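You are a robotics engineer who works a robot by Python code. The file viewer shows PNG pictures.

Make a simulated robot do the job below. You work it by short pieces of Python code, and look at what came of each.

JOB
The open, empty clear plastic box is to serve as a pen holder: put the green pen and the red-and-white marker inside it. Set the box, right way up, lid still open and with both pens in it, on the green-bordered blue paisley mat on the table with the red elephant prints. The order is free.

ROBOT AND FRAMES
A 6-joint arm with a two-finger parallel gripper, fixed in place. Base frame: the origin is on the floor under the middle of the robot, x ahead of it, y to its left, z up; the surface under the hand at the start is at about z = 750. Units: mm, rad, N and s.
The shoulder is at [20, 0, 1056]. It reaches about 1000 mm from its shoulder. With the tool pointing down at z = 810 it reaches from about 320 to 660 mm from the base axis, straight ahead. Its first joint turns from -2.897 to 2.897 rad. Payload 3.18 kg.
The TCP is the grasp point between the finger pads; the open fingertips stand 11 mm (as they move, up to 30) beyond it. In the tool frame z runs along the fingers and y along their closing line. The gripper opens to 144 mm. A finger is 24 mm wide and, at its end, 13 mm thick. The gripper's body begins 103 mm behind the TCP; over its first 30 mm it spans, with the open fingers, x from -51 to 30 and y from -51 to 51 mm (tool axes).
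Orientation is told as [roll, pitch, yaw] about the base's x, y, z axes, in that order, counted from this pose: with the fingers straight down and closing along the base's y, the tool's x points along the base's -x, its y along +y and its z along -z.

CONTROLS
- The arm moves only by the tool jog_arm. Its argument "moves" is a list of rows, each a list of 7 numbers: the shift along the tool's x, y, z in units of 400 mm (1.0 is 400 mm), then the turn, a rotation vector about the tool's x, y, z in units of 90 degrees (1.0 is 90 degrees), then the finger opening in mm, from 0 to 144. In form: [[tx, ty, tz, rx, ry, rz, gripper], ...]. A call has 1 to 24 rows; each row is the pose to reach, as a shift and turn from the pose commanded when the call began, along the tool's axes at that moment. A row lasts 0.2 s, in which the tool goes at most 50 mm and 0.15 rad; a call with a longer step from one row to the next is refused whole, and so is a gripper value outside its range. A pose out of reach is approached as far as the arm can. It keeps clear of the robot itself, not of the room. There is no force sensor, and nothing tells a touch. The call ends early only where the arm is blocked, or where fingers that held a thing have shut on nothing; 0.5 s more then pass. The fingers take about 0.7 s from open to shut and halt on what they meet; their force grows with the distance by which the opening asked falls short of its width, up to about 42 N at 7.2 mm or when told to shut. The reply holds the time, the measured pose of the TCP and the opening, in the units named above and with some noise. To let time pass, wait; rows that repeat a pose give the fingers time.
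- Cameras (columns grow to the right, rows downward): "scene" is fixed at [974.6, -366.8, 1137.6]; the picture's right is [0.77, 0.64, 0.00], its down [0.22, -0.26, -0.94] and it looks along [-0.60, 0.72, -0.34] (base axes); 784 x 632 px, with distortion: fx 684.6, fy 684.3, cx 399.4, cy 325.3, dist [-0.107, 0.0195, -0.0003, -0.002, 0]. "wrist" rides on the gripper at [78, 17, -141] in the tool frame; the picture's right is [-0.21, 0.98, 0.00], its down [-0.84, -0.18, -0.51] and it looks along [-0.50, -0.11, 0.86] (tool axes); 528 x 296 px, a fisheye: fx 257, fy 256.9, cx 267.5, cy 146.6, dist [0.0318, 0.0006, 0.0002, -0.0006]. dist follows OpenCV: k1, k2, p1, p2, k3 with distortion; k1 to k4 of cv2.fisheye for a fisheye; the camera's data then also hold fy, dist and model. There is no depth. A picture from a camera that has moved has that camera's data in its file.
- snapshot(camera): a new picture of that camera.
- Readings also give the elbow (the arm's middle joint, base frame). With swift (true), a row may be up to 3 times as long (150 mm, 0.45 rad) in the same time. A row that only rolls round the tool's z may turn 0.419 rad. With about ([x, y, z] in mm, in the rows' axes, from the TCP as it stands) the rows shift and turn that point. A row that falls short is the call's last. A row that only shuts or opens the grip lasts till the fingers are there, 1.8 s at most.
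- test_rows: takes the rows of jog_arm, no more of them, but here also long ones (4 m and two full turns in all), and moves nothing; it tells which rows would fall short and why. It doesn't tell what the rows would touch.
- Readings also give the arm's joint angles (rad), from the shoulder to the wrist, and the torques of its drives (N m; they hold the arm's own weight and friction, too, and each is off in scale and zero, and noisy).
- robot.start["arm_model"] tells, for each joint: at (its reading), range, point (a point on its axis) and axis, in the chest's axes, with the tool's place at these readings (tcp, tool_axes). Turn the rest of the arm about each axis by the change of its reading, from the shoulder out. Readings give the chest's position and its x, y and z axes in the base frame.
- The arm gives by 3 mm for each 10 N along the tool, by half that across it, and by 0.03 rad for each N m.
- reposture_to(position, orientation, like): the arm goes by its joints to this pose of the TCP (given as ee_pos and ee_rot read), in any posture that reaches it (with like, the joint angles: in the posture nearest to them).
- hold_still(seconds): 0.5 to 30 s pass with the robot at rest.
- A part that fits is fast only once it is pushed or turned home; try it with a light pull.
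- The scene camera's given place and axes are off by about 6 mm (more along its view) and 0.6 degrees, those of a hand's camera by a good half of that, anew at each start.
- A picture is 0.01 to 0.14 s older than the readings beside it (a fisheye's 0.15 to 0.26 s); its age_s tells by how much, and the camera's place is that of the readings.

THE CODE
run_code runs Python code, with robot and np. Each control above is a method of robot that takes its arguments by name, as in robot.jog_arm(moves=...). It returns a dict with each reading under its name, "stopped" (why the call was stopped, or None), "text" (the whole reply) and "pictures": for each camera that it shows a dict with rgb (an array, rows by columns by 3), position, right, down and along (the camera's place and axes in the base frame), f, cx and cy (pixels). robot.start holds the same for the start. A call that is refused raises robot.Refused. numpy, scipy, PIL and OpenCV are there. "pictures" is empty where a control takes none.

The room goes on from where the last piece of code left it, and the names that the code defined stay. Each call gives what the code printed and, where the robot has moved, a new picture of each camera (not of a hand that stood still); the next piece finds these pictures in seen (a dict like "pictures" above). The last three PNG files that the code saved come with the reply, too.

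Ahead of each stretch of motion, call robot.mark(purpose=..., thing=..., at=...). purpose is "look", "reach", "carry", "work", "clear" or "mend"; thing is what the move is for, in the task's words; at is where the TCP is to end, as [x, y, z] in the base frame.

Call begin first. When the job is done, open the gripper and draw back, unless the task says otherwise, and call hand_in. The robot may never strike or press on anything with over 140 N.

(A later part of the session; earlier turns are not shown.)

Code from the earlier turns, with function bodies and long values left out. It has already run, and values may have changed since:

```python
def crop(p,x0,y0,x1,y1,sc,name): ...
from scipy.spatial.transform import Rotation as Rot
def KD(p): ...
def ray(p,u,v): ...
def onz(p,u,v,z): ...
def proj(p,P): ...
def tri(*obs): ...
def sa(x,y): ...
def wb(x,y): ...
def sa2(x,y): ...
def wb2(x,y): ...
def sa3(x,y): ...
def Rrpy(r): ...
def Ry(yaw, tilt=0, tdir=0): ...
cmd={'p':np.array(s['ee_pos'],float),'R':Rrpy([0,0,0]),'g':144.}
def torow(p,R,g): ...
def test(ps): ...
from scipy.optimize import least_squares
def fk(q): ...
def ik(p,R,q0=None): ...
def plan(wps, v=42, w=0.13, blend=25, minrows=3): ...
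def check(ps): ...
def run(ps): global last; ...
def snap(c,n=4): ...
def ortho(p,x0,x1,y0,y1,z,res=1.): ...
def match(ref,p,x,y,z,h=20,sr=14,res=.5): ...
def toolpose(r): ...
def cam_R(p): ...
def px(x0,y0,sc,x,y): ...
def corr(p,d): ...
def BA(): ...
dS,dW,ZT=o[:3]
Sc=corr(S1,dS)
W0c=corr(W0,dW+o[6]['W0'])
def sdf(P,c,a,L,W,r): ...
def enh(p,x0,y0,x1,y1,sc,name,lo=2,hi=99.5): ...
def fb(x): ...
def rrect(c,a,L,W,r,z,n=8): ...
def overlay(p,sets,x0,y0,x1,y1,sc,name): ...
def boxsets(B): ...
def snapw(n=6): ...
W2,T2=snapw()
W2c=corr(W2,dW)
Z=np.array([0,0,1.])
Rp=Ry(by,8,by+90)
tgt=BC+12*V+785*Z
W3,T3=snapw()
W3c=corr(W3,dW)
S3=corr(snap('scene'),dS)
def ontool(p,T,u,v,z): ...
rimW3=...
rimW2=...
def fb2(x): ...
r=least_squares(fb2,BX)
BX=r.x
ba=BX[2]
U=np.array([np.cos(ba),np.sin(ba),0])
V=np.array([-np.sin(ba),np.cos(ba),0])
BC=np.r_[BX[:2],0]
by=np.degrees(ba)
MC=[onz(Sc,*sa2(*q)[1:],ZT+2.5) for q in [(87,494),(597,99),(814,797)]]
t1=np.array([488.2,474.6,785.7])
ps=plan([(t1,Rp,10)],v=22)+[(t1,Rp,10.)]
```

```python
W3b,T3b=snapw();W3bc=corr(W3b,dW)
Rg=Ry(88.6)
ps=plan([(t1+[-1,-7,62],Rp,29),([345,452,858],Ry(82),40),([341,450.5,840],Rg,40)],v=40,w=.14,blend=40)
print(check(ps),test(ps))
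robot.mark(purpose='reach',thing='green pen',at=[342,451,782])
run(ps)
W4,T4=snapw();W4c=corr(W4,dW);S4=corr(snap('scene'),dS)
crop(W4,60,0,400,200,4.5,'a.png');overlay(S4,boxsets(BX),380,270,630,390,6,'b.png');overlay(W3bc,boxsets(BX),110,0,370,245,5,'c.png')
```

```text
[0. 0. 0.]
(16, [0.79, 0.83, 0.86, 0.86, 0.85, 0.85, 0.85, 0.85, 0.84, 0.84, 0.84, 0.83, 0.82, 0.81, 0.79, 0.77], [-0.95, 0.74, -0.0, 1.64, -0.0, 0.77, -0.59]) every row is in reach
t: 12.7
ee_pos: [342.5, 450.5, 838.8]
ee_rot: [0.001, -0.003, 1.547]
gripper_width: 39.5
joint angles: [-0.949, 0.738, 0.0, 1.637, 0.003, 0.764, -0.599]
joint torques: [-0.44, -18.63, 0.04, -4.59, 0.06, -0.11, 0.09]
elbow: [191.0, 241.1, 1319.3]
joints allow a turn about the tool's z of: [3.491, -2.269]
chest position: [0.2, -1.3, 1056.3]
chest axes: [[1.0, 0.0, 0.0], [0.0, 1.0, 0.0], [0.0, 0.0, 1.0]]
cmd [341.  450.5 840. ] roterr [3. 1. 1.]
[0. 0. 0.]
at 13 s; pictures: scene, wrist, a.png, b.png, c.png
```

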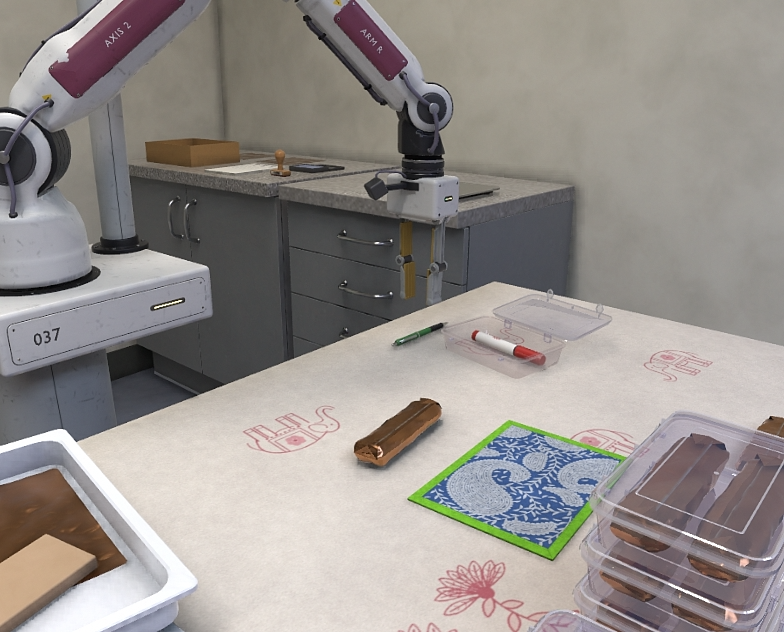

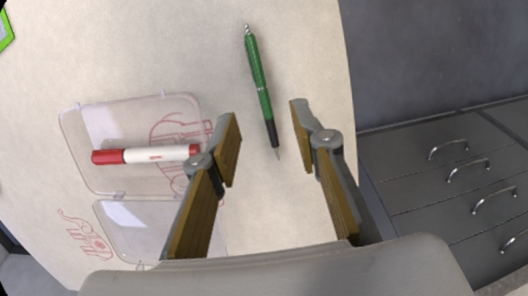

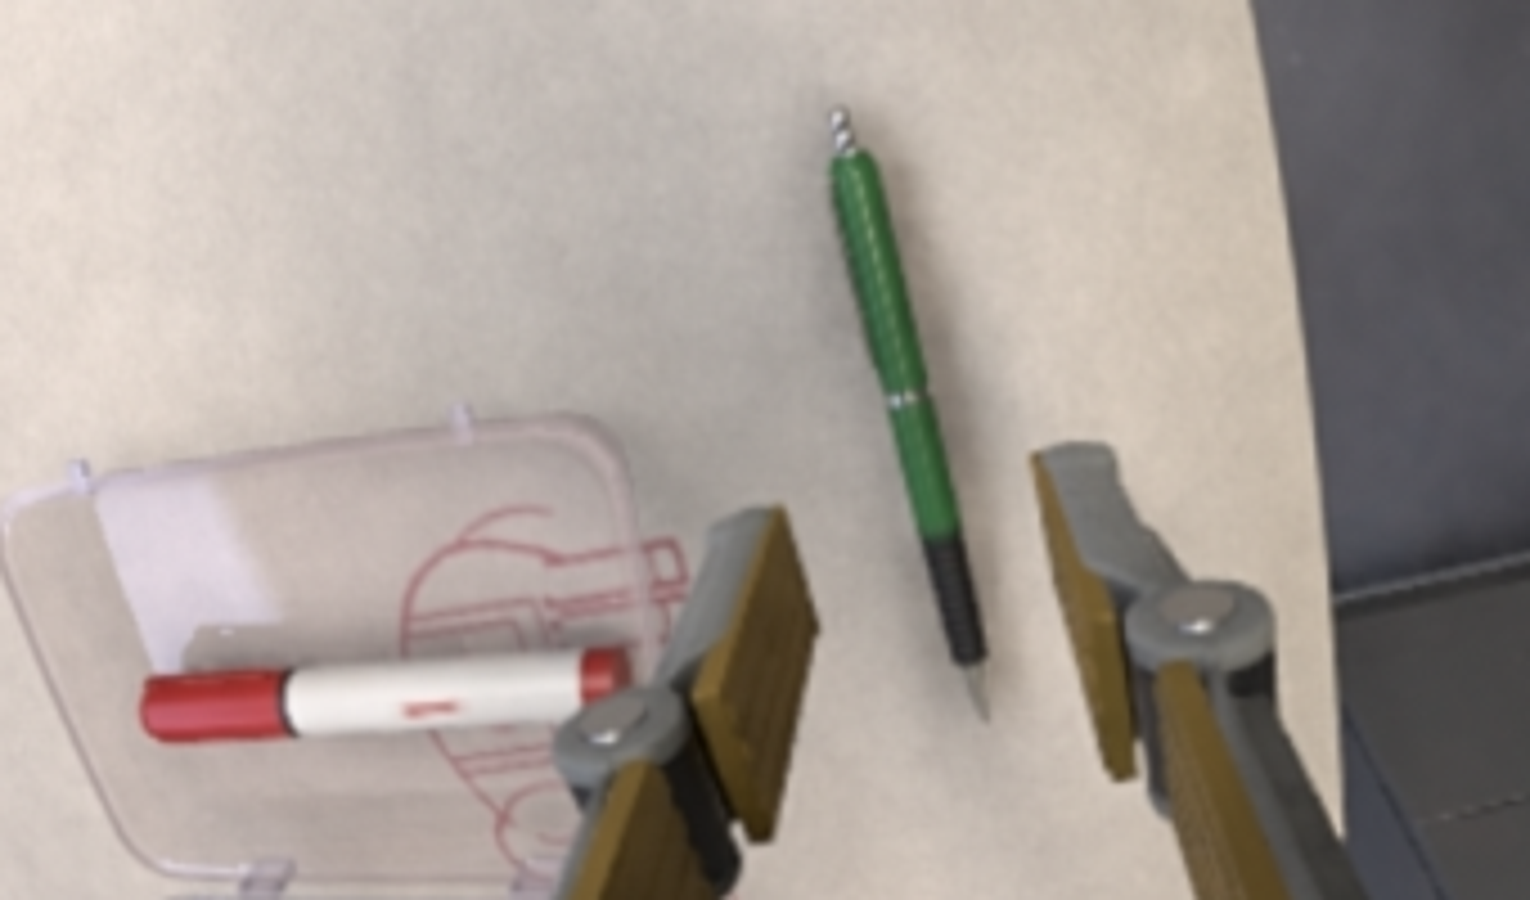

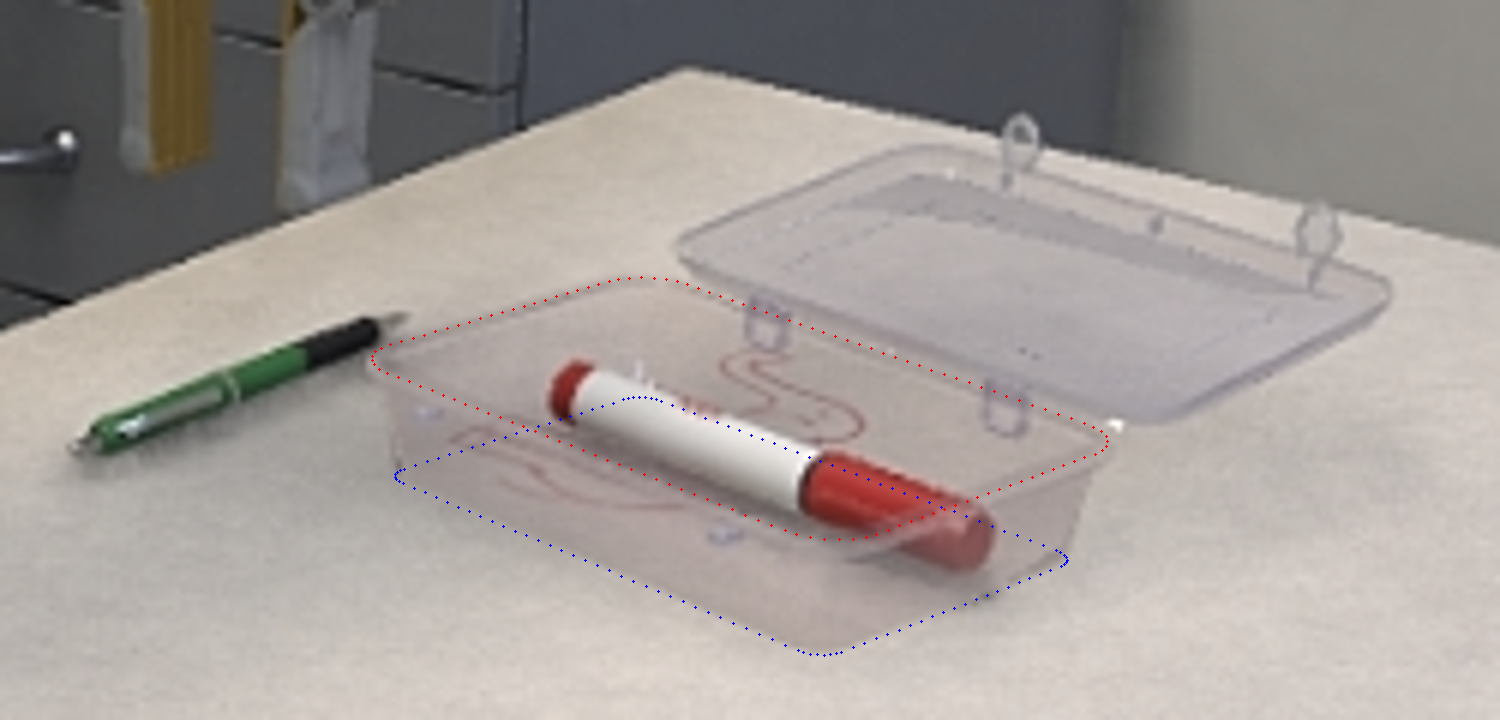

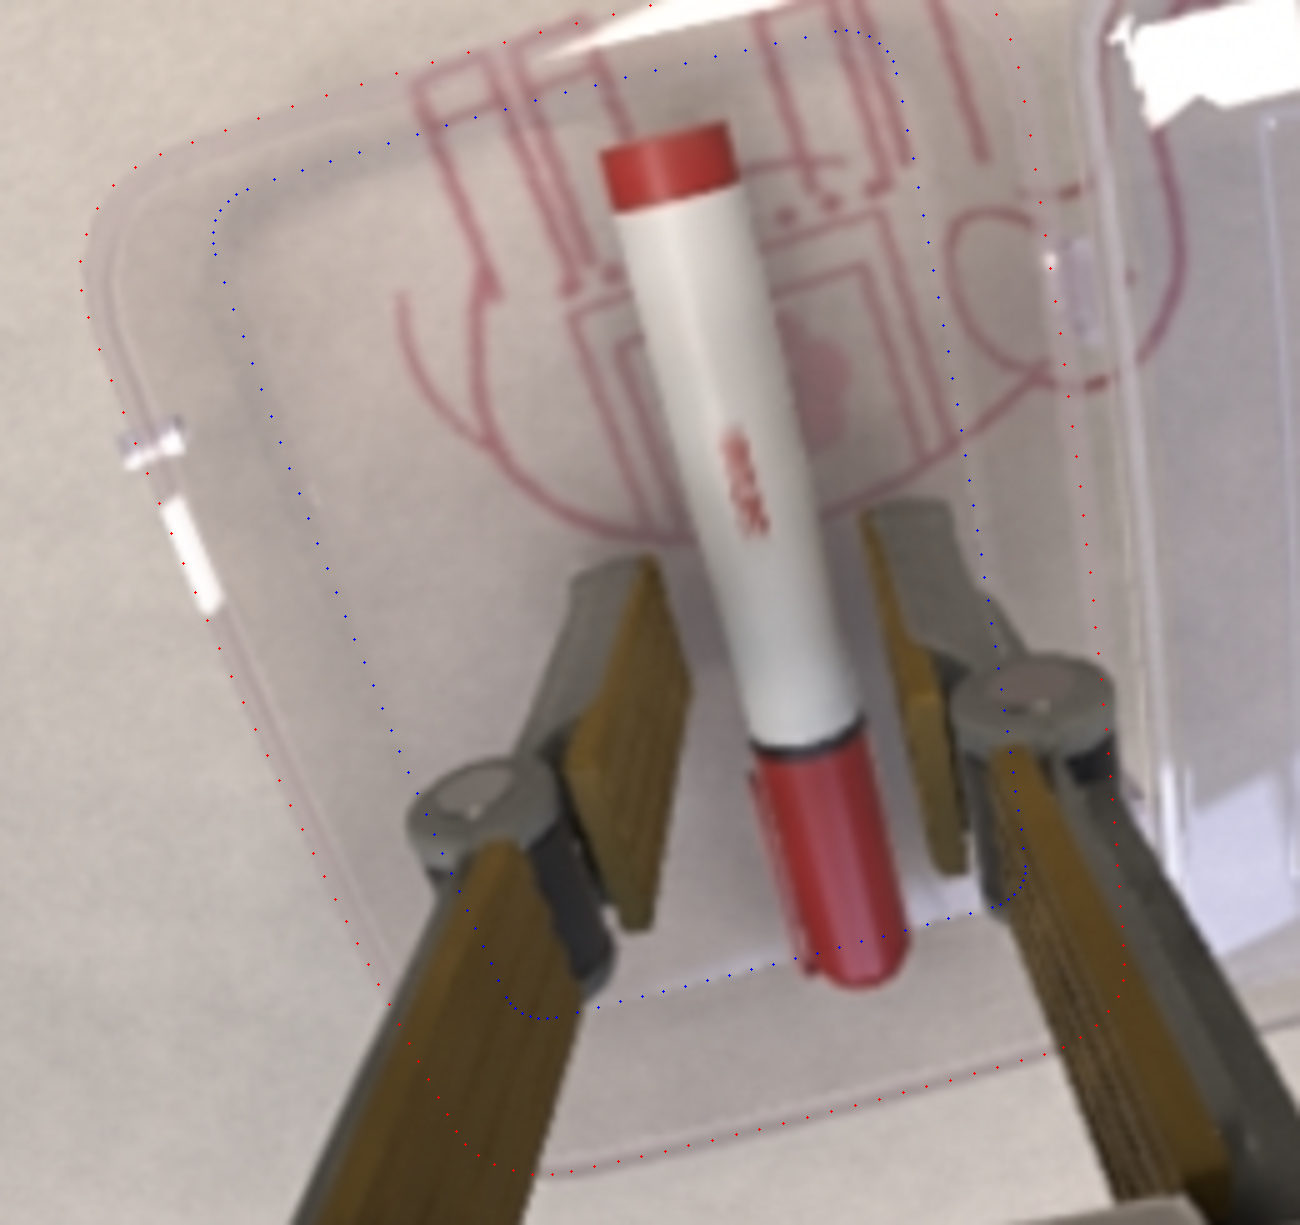

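```python
a=onz(W4c,*px(60,0,4.5,838,106),754.8);b=onz(W4c,*px(60,0,4.5,987,722),754.8);print(a,b,(a+b)/2,np.linalg.norm(a-b),np.degrees(np.arctan2(*(b-a)[1::-1])))
print(tri((W4c,*px(60,0,4.5,903,400)),(S4,*px(380,270,6,229,378))))
print(tri((W4c,*px(60,0,4.5,987,722)),(S4,*px(380,270,6,412,314))))
print('dia',np.linalg.norm(onz(W4c,*px(60,0,4.5,891,430),755)-onz(W4c,*px(60,0,4.5,934,421),755)))
m0=onz(W4c,*px(60,0,4.5,625,672),760.5);m1=onz(W4c,*px(60,0,4.5,155,708),760.5)
for m in (m0,m1): print((m-BC)@U,(m-BC)@V)
print(ontool(W4c,T4,*px(60,0,4.5,780,505),29.5),ontool(W4c,T4,*px(60,0,4.5,1030,456),29.5))
```

```text
[342.5 382.8 754.8] [345.2 523.4 754.8] [343.8 453.1 754.8] 140.7174928468433 88.88895531448176
(array([344.4, 441.7, 758.1]), [0.4, 0.4])
(array([345.1, 523.3, 754.7]), [0.2, 0.2])
dia 9.015752420856014
-66.93955637188537 11.35610520642888
68.58548404936126 15.26442747449623
[ 11.4 -21.   29.5] [11.  19.7 29.5]
at 13 s; pictures: none, as the robot has not moved
```

```python
Rg=Ry(88.9);g1=np.array([341.8,454.5,782.4])
ps=plan([(g1,Rg,30)],v=24)+[(g1,Rg,2.)]
robot.mark(purpose='reach',thing='green pen',at=g1.tolist())
run(ps)
W5,T5=snapw();W5c=corr(W5,dW);S5=corr(snap('scene'),dS)
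crop(W5,160,0,380,220,4.5,'a.png');crop(S5,380,290,480,360,10,'b.png')
```

```text
t: 14.5
ee_pos: [343.3, 453.2, 783.0]
ee_rot: [0.002, -0.002, 1.553]
gripper_width: 9.1
joint angles: [-0.949, 0.84, 0.0, 1.637, 0.003, 0.665, -0.607]
joint torques: [-0.28, -19.76, 0.06, -4.37, -0.04, -0.05, 0.13]
elbow: [204.3, 260.0, 1288.5]
joints allow a turn about the tool's z of: [3.491, -2.269]
chest position: [0.2, -1.3, 1056.3]
chest axes: [[1.0, 0.0, 0.0], [0.0, 1.0, 0.0], [0.0, 0.0, 1.0]]
cmd [341.8 454.5 782.4] roterr [2. 2. 1.]
[0. 0. 0.]
at 15 s; pictures: scene, wrist, a.png, b.png
```

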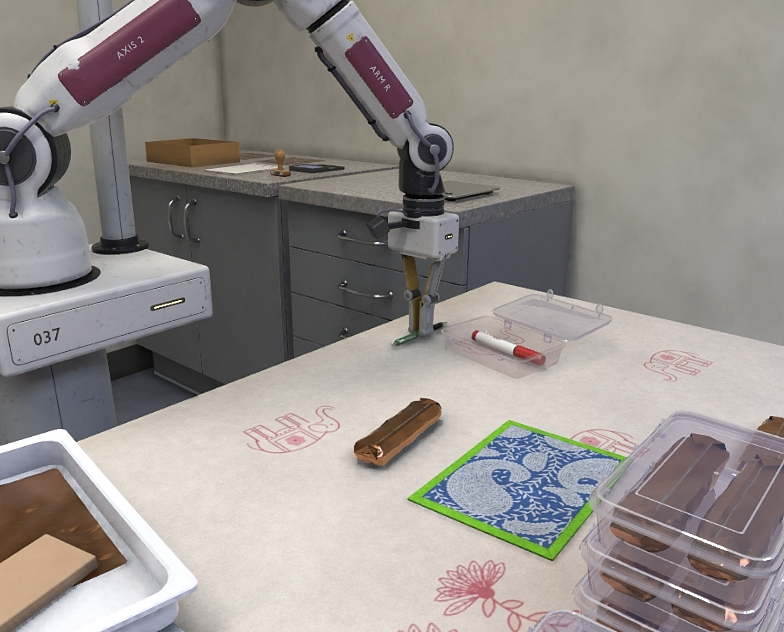

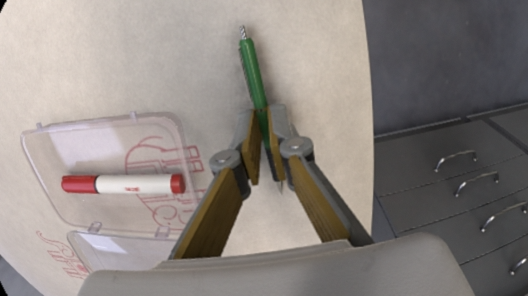

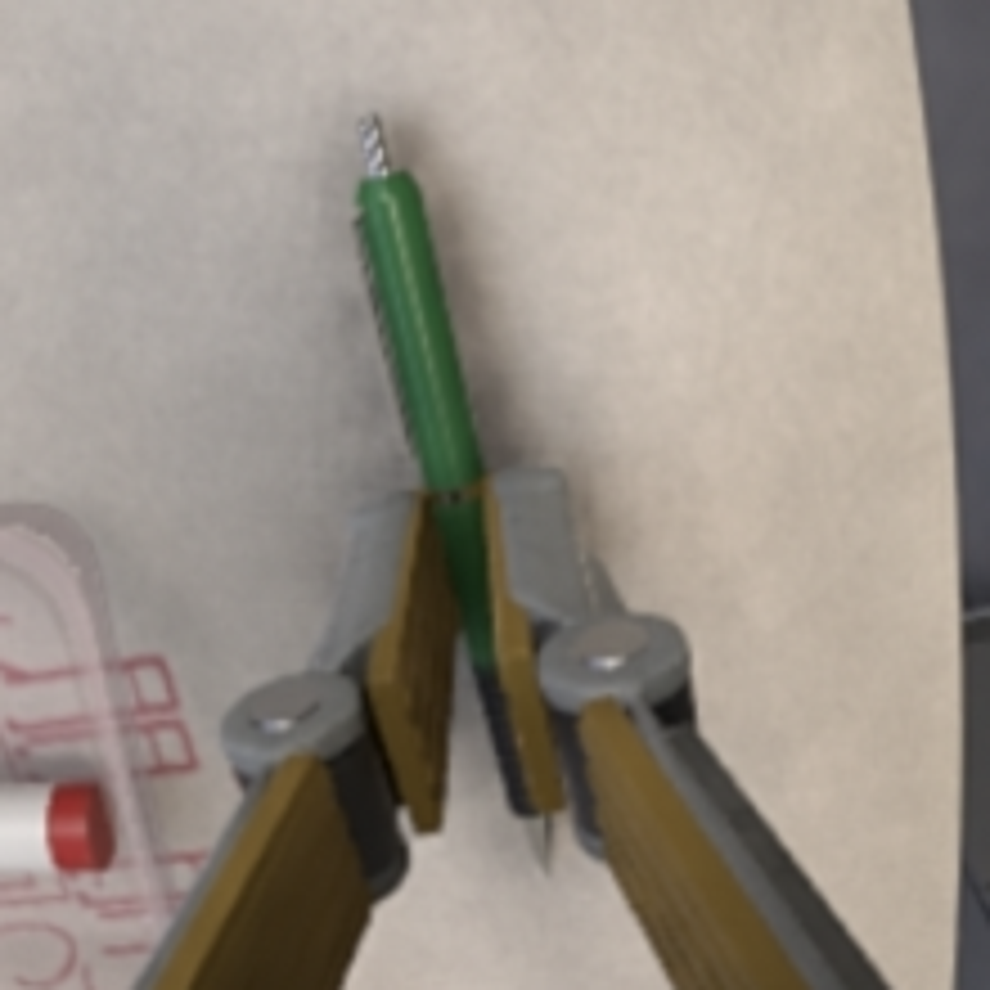

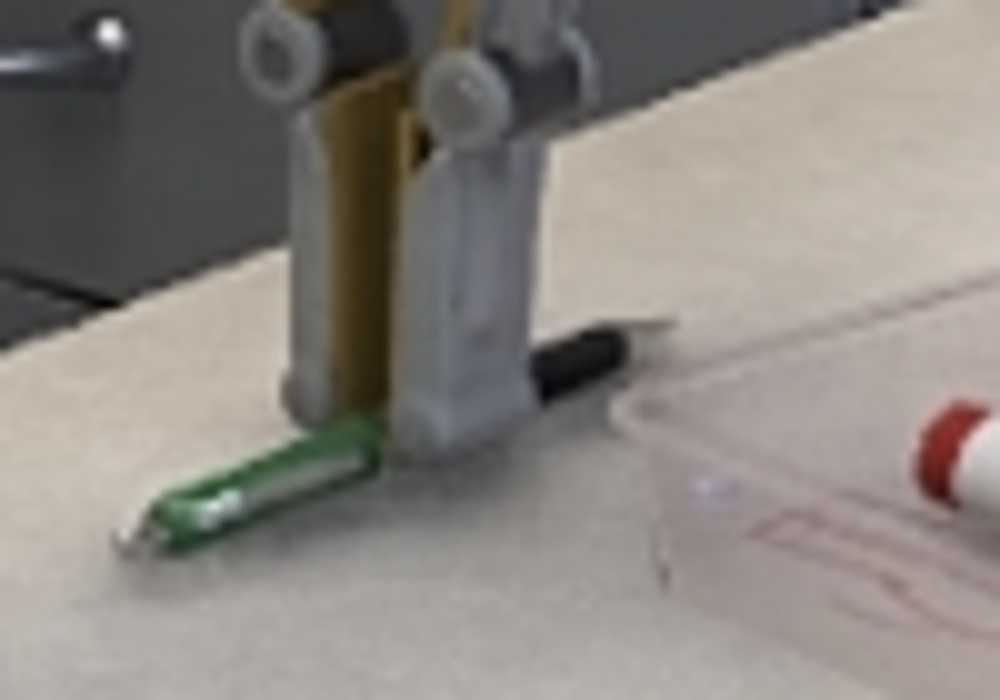

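```python
OFF=np.array([1.9,0,-.6])
Rp2=Ry(by+9,4,by+99)
t2=BC-23*V+785*Z-OFF
ps=plan([(g1+[0,0,62],Ry(86),2),(t2+[-8,0,66],Ry(by+13,4,by+99),2),(t2+[0,0,42],Rp2,2)],v=36,w=.135,blend=36)
print(check(ps),test(ps))
robot.mark(purpose='carry',thing='green pen',at=t2.tolist())
run(ps)
W6,T6=snapw();W6c=corr(W6,dW);S6=corr(snap('scene'),dS)
overlay(W6c,boxsets(BX),160,0,410,240,5,'a.png');crop(S6,430,280,630,390,7,'b.png')
```

```text
(15, [0.69, 0.74, 0.79, 0.8, 0.81, 0.82, 0.83, 0.84, 0.85, 0.86, 0.87, 0.88, 0.89, 0.88, 0.87], [-0.75, 0.91, 0.0, 1.32, 0.07, 0.87, 0.73]) every row is in reach
t: 18.5
ee_pos: [479.8, 441.5, 828.0]
ee_rot: [0.069, 0.0, -0.023]
gripper_width: 9.1
joint angles: [-0.744, 0.909, 0.0, 1.314, 0.066, 0.871, 0.726]
joint torques: [0.07, -21.37, -0.04, -5.4, 0.01, -0.09, 0.18]
elbow: [270.0, 225.8, 1271.6]
joints allow a turn about the tool's z of: [2.269, -3.665]
chest position: [0.2, -1.3, 1056.3]
chest axes: [[1.0, 0.0, 0.0], [0.0, 1.0, 0.0], [0.0, 0.0, 1.0]]
cmd [479.  441.2 827.6] roterr [-1.  0.  4.]
[0. 0. 0.]
at 18 s; pictures: scene, wrist, a.png, b.png
```

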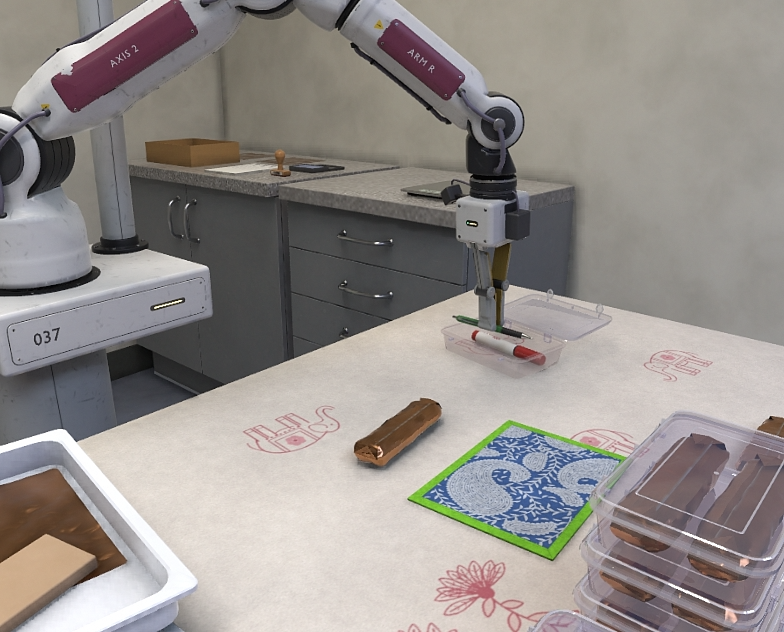

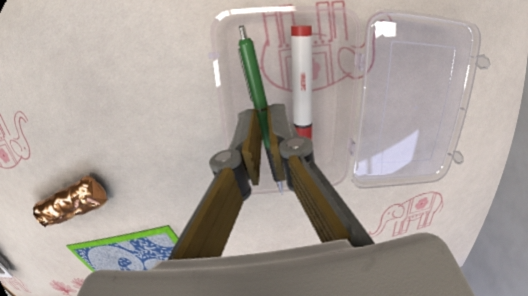

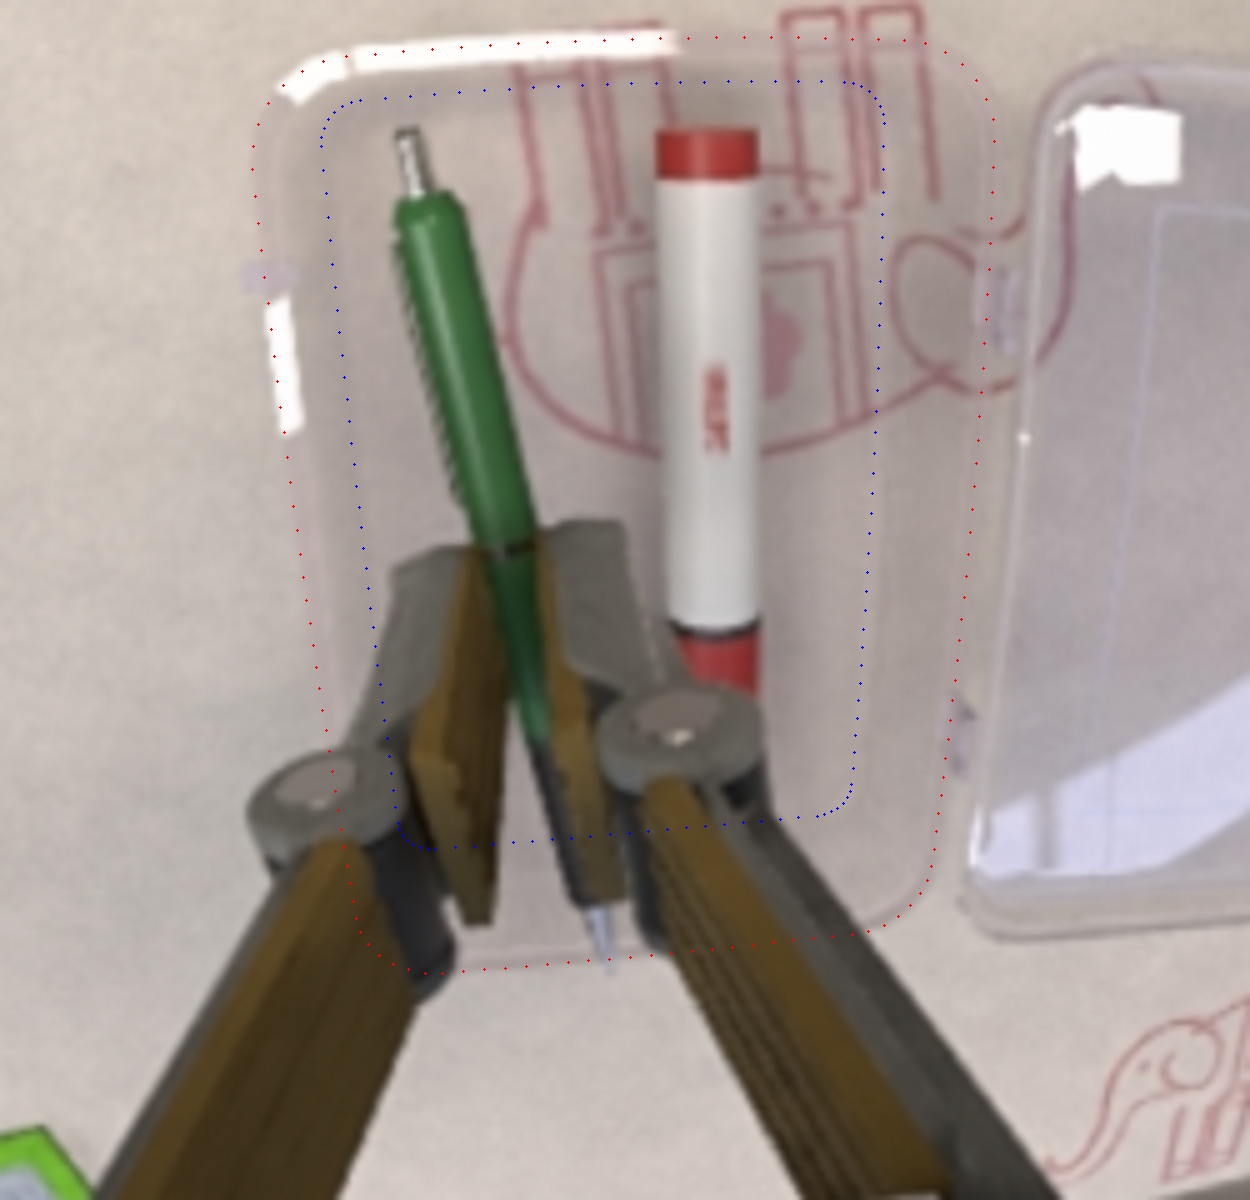

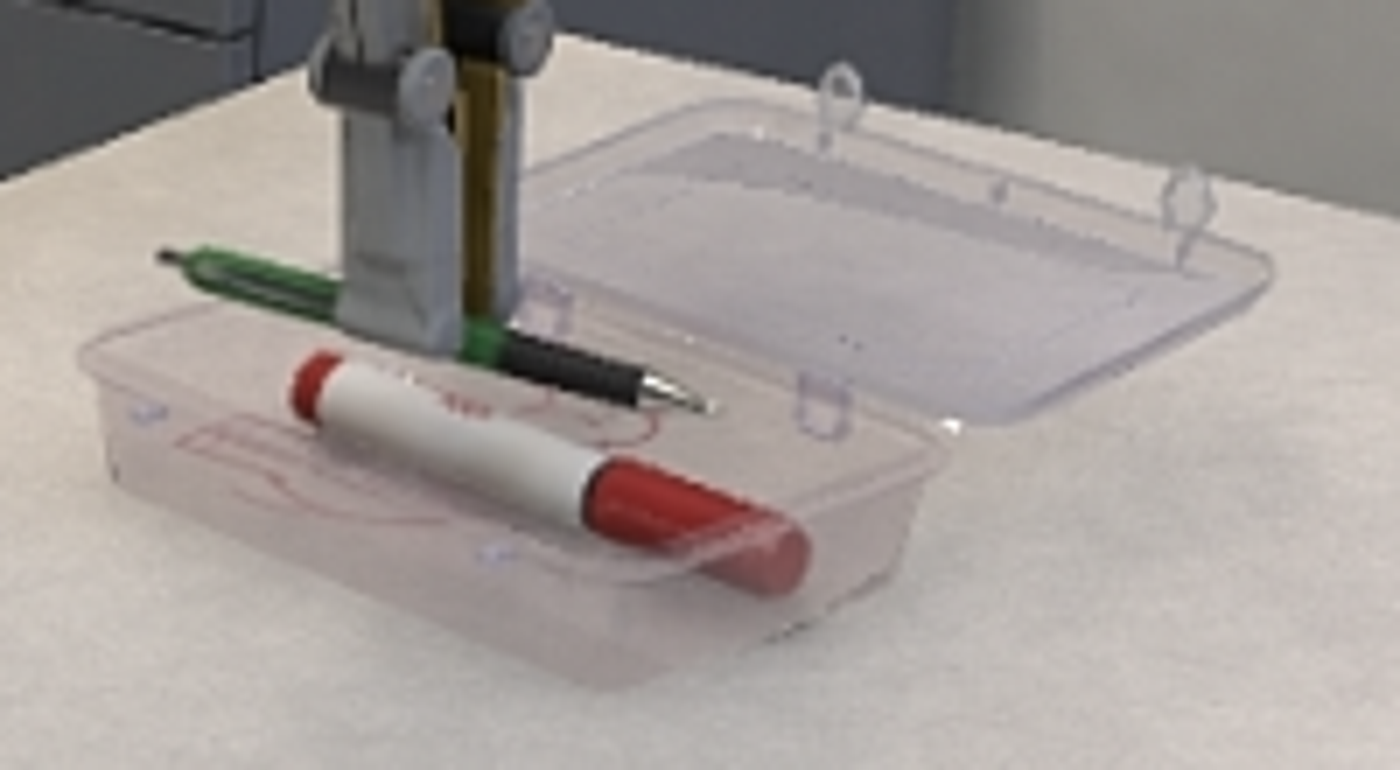

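```python
for w_,s_ in (((406,127),(156,256)),((611,975),(722,411))):
    X,e=tri((W6c,*px(160,0,5,*w_)),(S6,*px(430,280,7,*s_)));print(X,e,(X-BC)@U,(X-BC)@V)
for q in ((656,155),(668,600)):
    X=onz(W6c,*px(160,0,5,*q),760.5);print((X-BC)@U,(X-BC)@V)
for q in ((500,36),(500,58),(500,964),(270,360),(294,360),(700,945)):
    X=onz(W6c,*px(160,0,5,*q),781);print('rim',(X-BC)@U,(X-BC)@V)
enh(W3b,120,60,190,160,10,'a.png',.5,95)
```

```text
[408.5 444.6 799.5] [1.2, 1.2] -71.86459682508074 -32.92989478871991
[550.  441.2 800.1] [0.9, 0.9] 67.93809199872874 -10.389649220074746
-62.51047528343735 6.0496310751585805
16.23362484365976 6.651464987413902
rim -82.38703034715044 -18.60286571762141
rim -79.21974585640895 -18.785153677924733
rim 80.10114565577591 -29.07101801333895
rim -37.63486310265063 -55.72258764208011
rim -37.25915774785222 -52.12575715393022
rim 79.88926570022633 9.652676570043678
at 18 s; pictures: a.png
```

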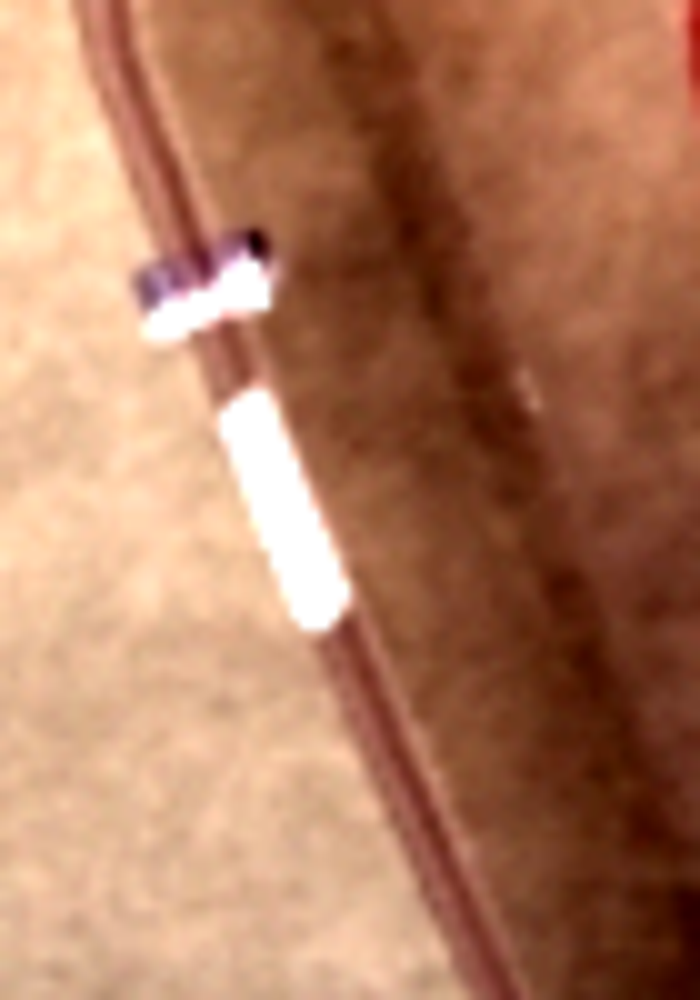

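```python
t2=cmd['p']+1.0*U+0.8*V;t2[2]=784.5
Rb=Rot.from_rotvec(-V*np.radians(7)).as_matrix()@Ry(by);Rb=Rot.from_rotvec(U*np.radians(8)).as_matrix()@Rb
print('tool z in U,V',np.round([Rb[:,2]@U,Rb[:,2]@V,Rb[:,1]@U],3).tolist())
gb=BC-54.7*V-3*U+789*Z-OFF
pre=gb+36*Z-4.5*V
my=3.3
Q=Rot.from_euler('z',my-by,degrees=True).as_matrix();MCc=np.array([688.7,189,0]);Um=Q@U;Vm=Q@V
pb=MCc-22*Vm+Q@(gb+OFF-BC)+3*Z-OFF
print(pb,check([(gb,Rb,0),(gb+65*Z,Rb,0),(pb+60*Z,Q@Rb,0),(pb,Q@Rb,0)]))
robot.mark(purpose='carry',thing='green pen',at=t2.tolist())
run(plan([(t2,Rp2,2)],v=20)+[(t2,Rp2,2.)])
robot.mark(purpose='clear',thing='green pen',at=(t2+[0,-2,42]).tolist())
run([(t2,Rp2,17.)])
W7,T7=snapw();W7c=corr(W7,dW);overlay(W7c,boxsets(BX),160,0,410,240,4,'a.png')
```

```text
tool z in U,V [0.122, 0.138, 0.0]
[688.2 112.3 792.6] (4, [0.5, 0.62, 0.88, 0.78], [-0.12, 1.01, -0.0, 1.22, 0.19, 0.78, -0.06])
t: 19.7
ee_pos: [480.6, 440.4, 785.1]
ee_rot: [0.069, 0.002, -0.023]
gripper_width: 9.1
joint angles: [-0.742, 0.979, 0.0, 1.314, 0.072, 0.803, 0.719]
joint torques: [-0.36, -21.64, -0.04, -4.83, -0.08, -0.19, 0.18]
elbow: [271.4, 235.8, 1244.4]
joints allow a turn about the tool's z of: [2.269, -3.665]
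chest position: [0.2, -1.3, 1056.3]
chest axes: [[1.0, 0.0, 0.0], [0.0, 1.0, 0.0], [0.0, 0.0, 1.0]]
cmd [480.2 441.8 784.5] roterr [-1.  2.  4.]
t: 20.5
ee_pos: [481.1, 441.1, 783.8]
ee_rot: [0.069, 0.0, -0.023]
gripper_width: 16.8
joint angles: [-0.744, 0.979, 0.0, 1.314, 0.07, 0.799, 0.719]
joint torques: [-0.26, -22.21, 0.2, -5.1, 0.03, -0.06, 0.12]
elbow: [271.4, 235.8, 1244.4]
joints allow a turn about the tool's z of: [2.269, -3.665]
chest position: [0.2, -1.3, 1056.3]
chest axes: [[1.0, 0.0, 0.0], [0.0, 1.0, 0.0], [0.0, 0.0, 1.0]]
cmd [480.2 441.8 784.5] roterr [-1.  0.  4.]
[0. 0. 0.]
at 21 s; pictures: scene, wrist, a.png
```

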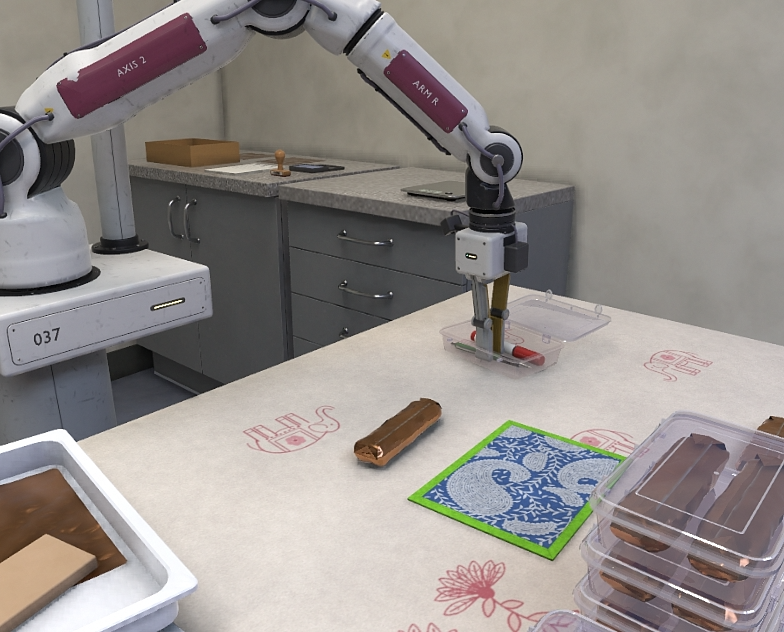

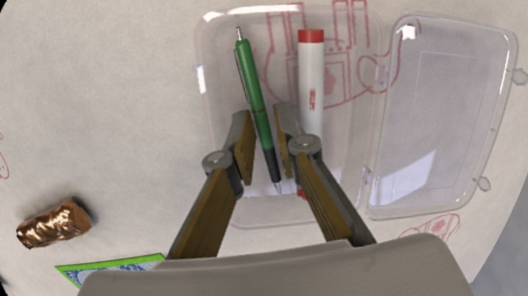

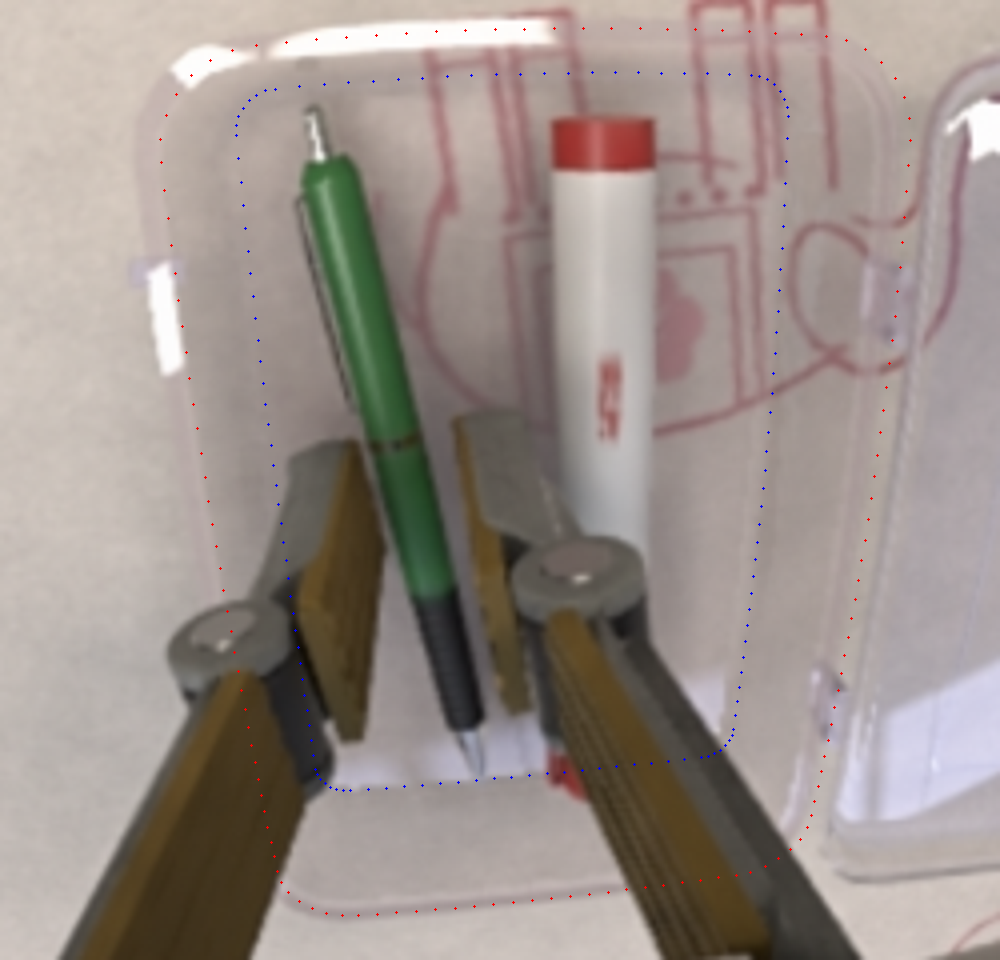

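```python
BX[:2]-=3.3*V[:2];BC=np.r_[BX[:2],0];OFF=np.array([1.3,-.3,-.3])
gb=BC-54.7*V-4*U+789*Z-OFF
pre=gb-36*Rb[:,2]
ps=plan([(t2+[0,0,46],Rp2,17),(pre+[0,0,6],Rb,22),(pre,Rb,22)],v=28,blend=16)
for q in ps: print((q[0]+30*q[1][:,2]-BC)@V,(q[0]+30*q[1][:,2])[2],q[2])
robot.mark(purpose='reach',thing='clear plastic box',at=gb.tolist())
run(ps)
W8,T8=snapw();W8c=corr(W8,dW);S8=corr(snap('scene'),dS)
overlay(W8c,boxsets(BX),200,0,450,220,5,'a.png');overlay(S8,boxsets(BX),430,280,630,390,7,'b.png')
```

```text
-17.180102675629733 763.6098446919644 17.0
-17.19957358744846 781.6592108713004 17.002565705952556
-21.492764315134764 798.9319911801108 17.567725214439044
-38.323797345614715 800.8309075157684 19.772406709125814
-51.52222644759205 799.2938397515347 21.488676034528787
-55.47130406375806 795.1973205643365 21.999999999999993
t: 22.3
ee_pos: [464.2, 404.8, 825.1]
ee_rot: [0.14, -0.119, -0.202]
gripper_width: 21.8
joint angles: [-0.744, 0.768, 0.0, 1.651, -0.026, 0.539, 0.958]
joint torques: [-0.81, -19.45, 0.06, -4.75, -0.07, -0.32, 0.15]
elbow: [242.0, 204.3, 1314.3]
joints allow a turn about the tool's z of: [1.92, -3.84]
chest position: [0.2, -1.3, 1056.3]
chest axes: [[1.0, 0.0, 0.0], [0.0, 1.0, 0.0], [0.0, 0.0, 1.0]]
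cmd [464.1 403.8 824.7] roterr [-0.  2. -1.]
[0. 0. 0.]
at 22 s; pictures: scene, wrist, a.png, b.png
```

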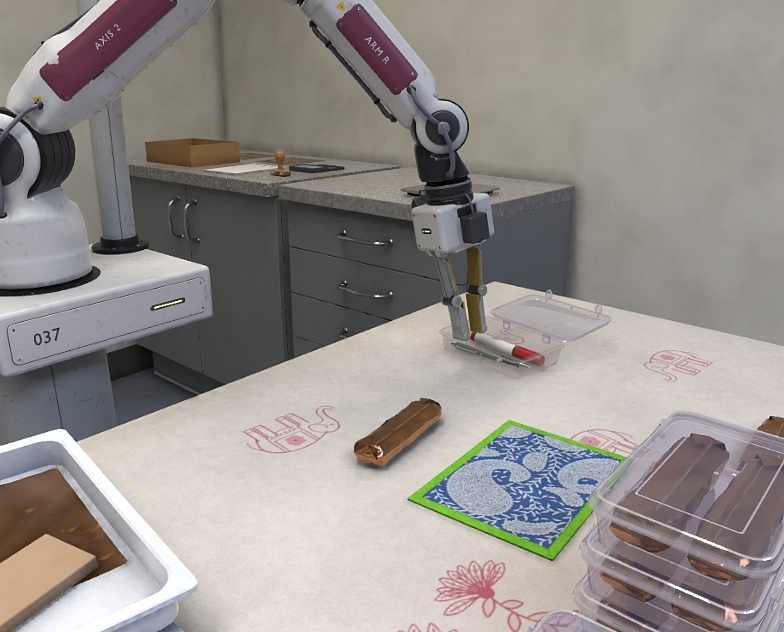

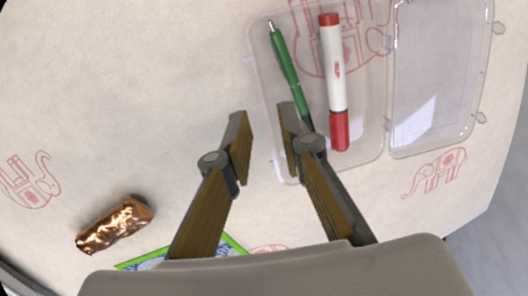

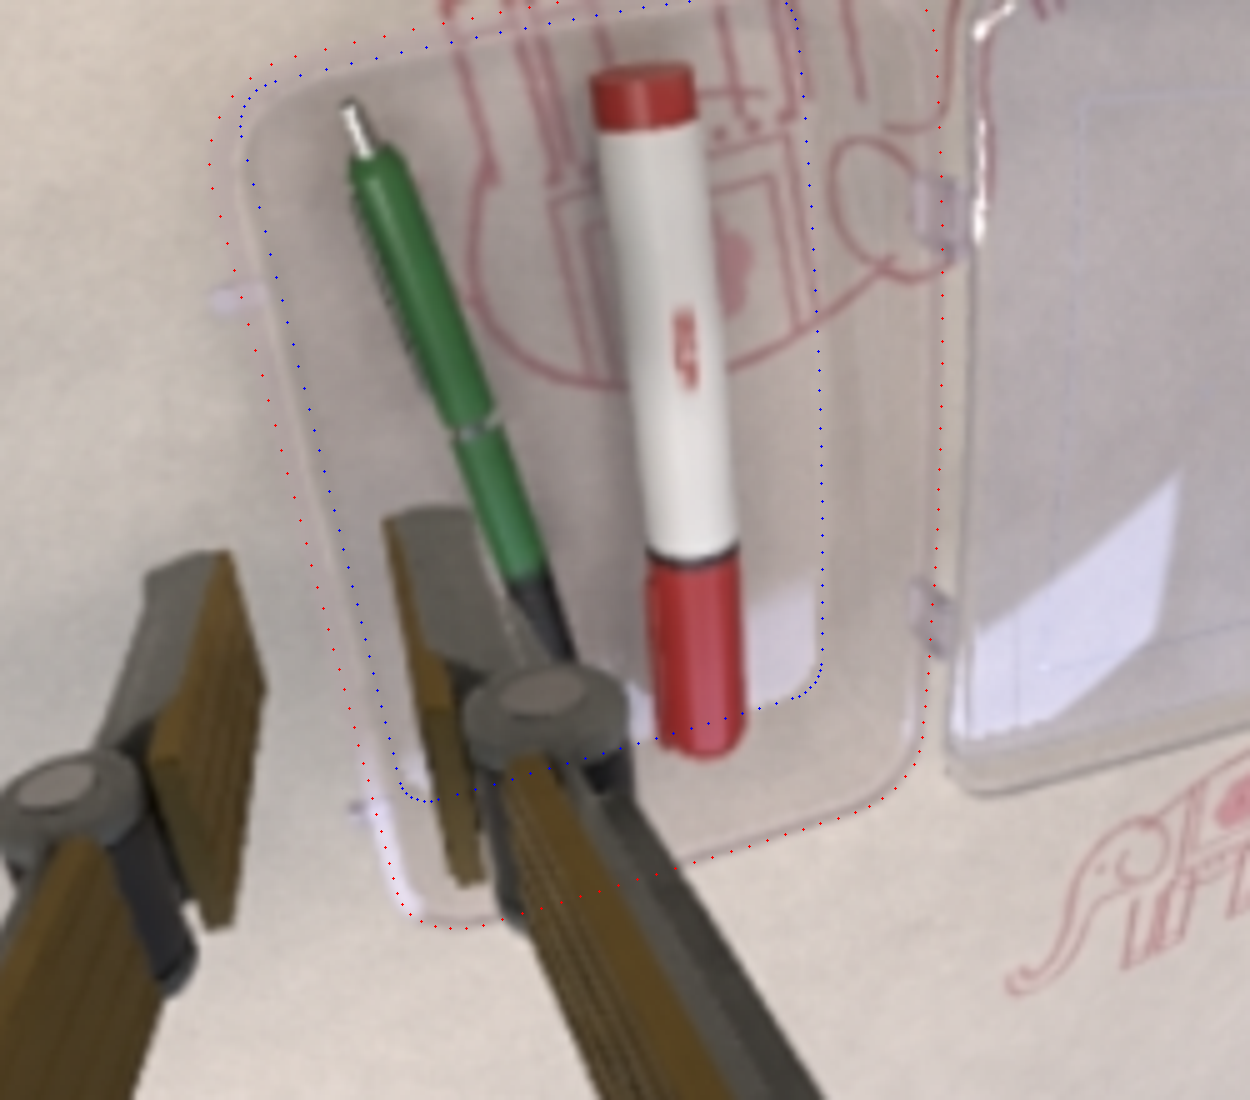

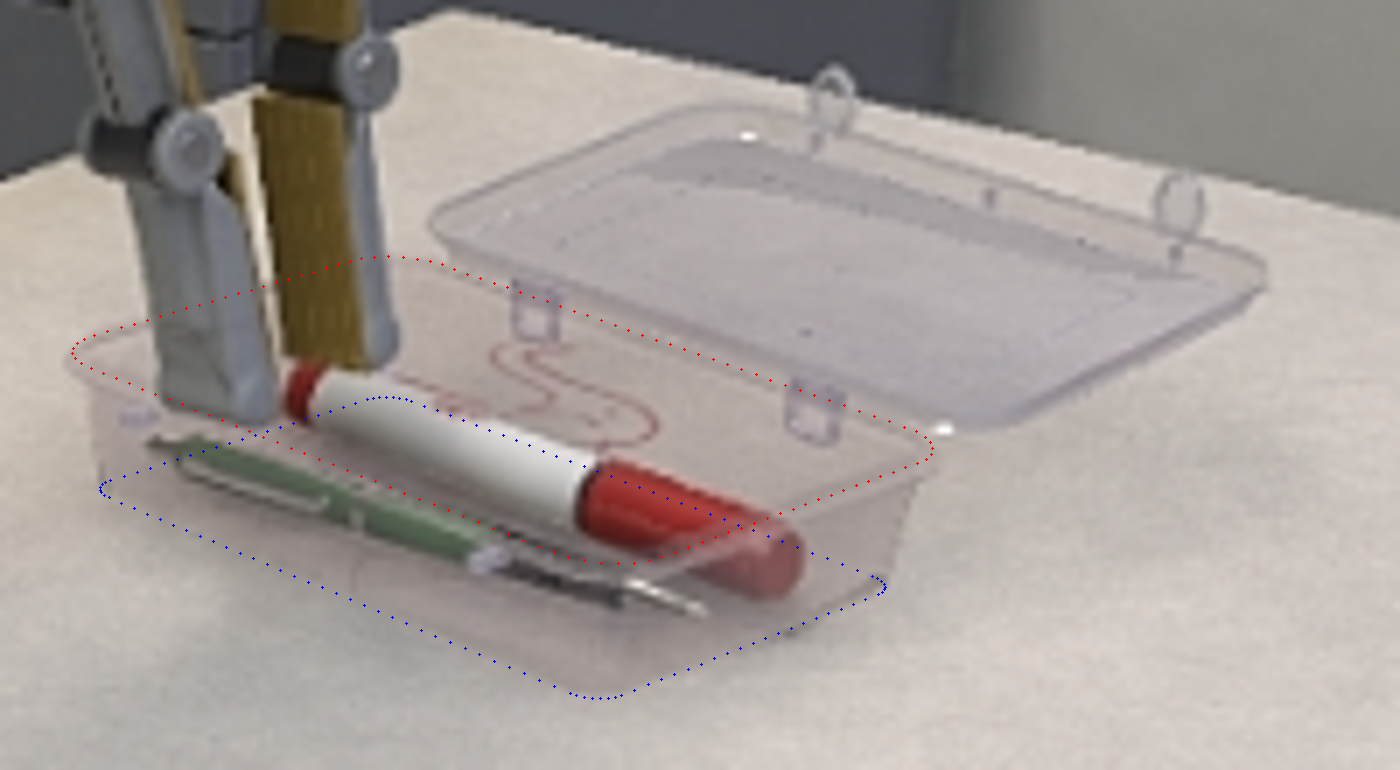

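```python
gb=gb+0.6*V
robot.mark(purpose='reach',thing='clear plastic box',at=gb.tolist())
run(plan([(gb,Rb,18)],v=20)+[(gb,Rb,18.),(gb,Rb,0.)])
W9,T9=snapw();W9c=corr(W9,dW);S9=corr(snap('scene'),dS)
overlay(W9c,boxsets(BX),200,0,470,240,5,'a.png');overlay(S9,boxsets(BX),430,280,630,390,7,'b.png')
```

```text
t: 24.0
ee_pos: [471.2, 406.7, 789.7]
ee_rot: [0.133, -0.119, -0.202]
gripper_width: 2.8
joint angles: [-0.74, 0.845, 0.0, 1.625, -0.03, 0.492, 0.96]
joint torques: [-0.35, -20.26, 0.05, -5.08, -0.08, -0.27, 0.23]
elbow: [258.4, 214.7, 1290.5]
joints allow a turn about the tool's z of: [1.92, -3.84]
chest position: [0.2, -1.3, 1056.3]
chest axes: [[1.0, 0.0, 0.0], [0.0, 1.0, 0.0], [0.0, 0.0, 1.0]]
cmd [469.4 408.4 789.3] roterr [-7.  3. -2.]
[0. 0. 0.]
at 24 s; pictures: scene, wrist, a.png, b.png
```

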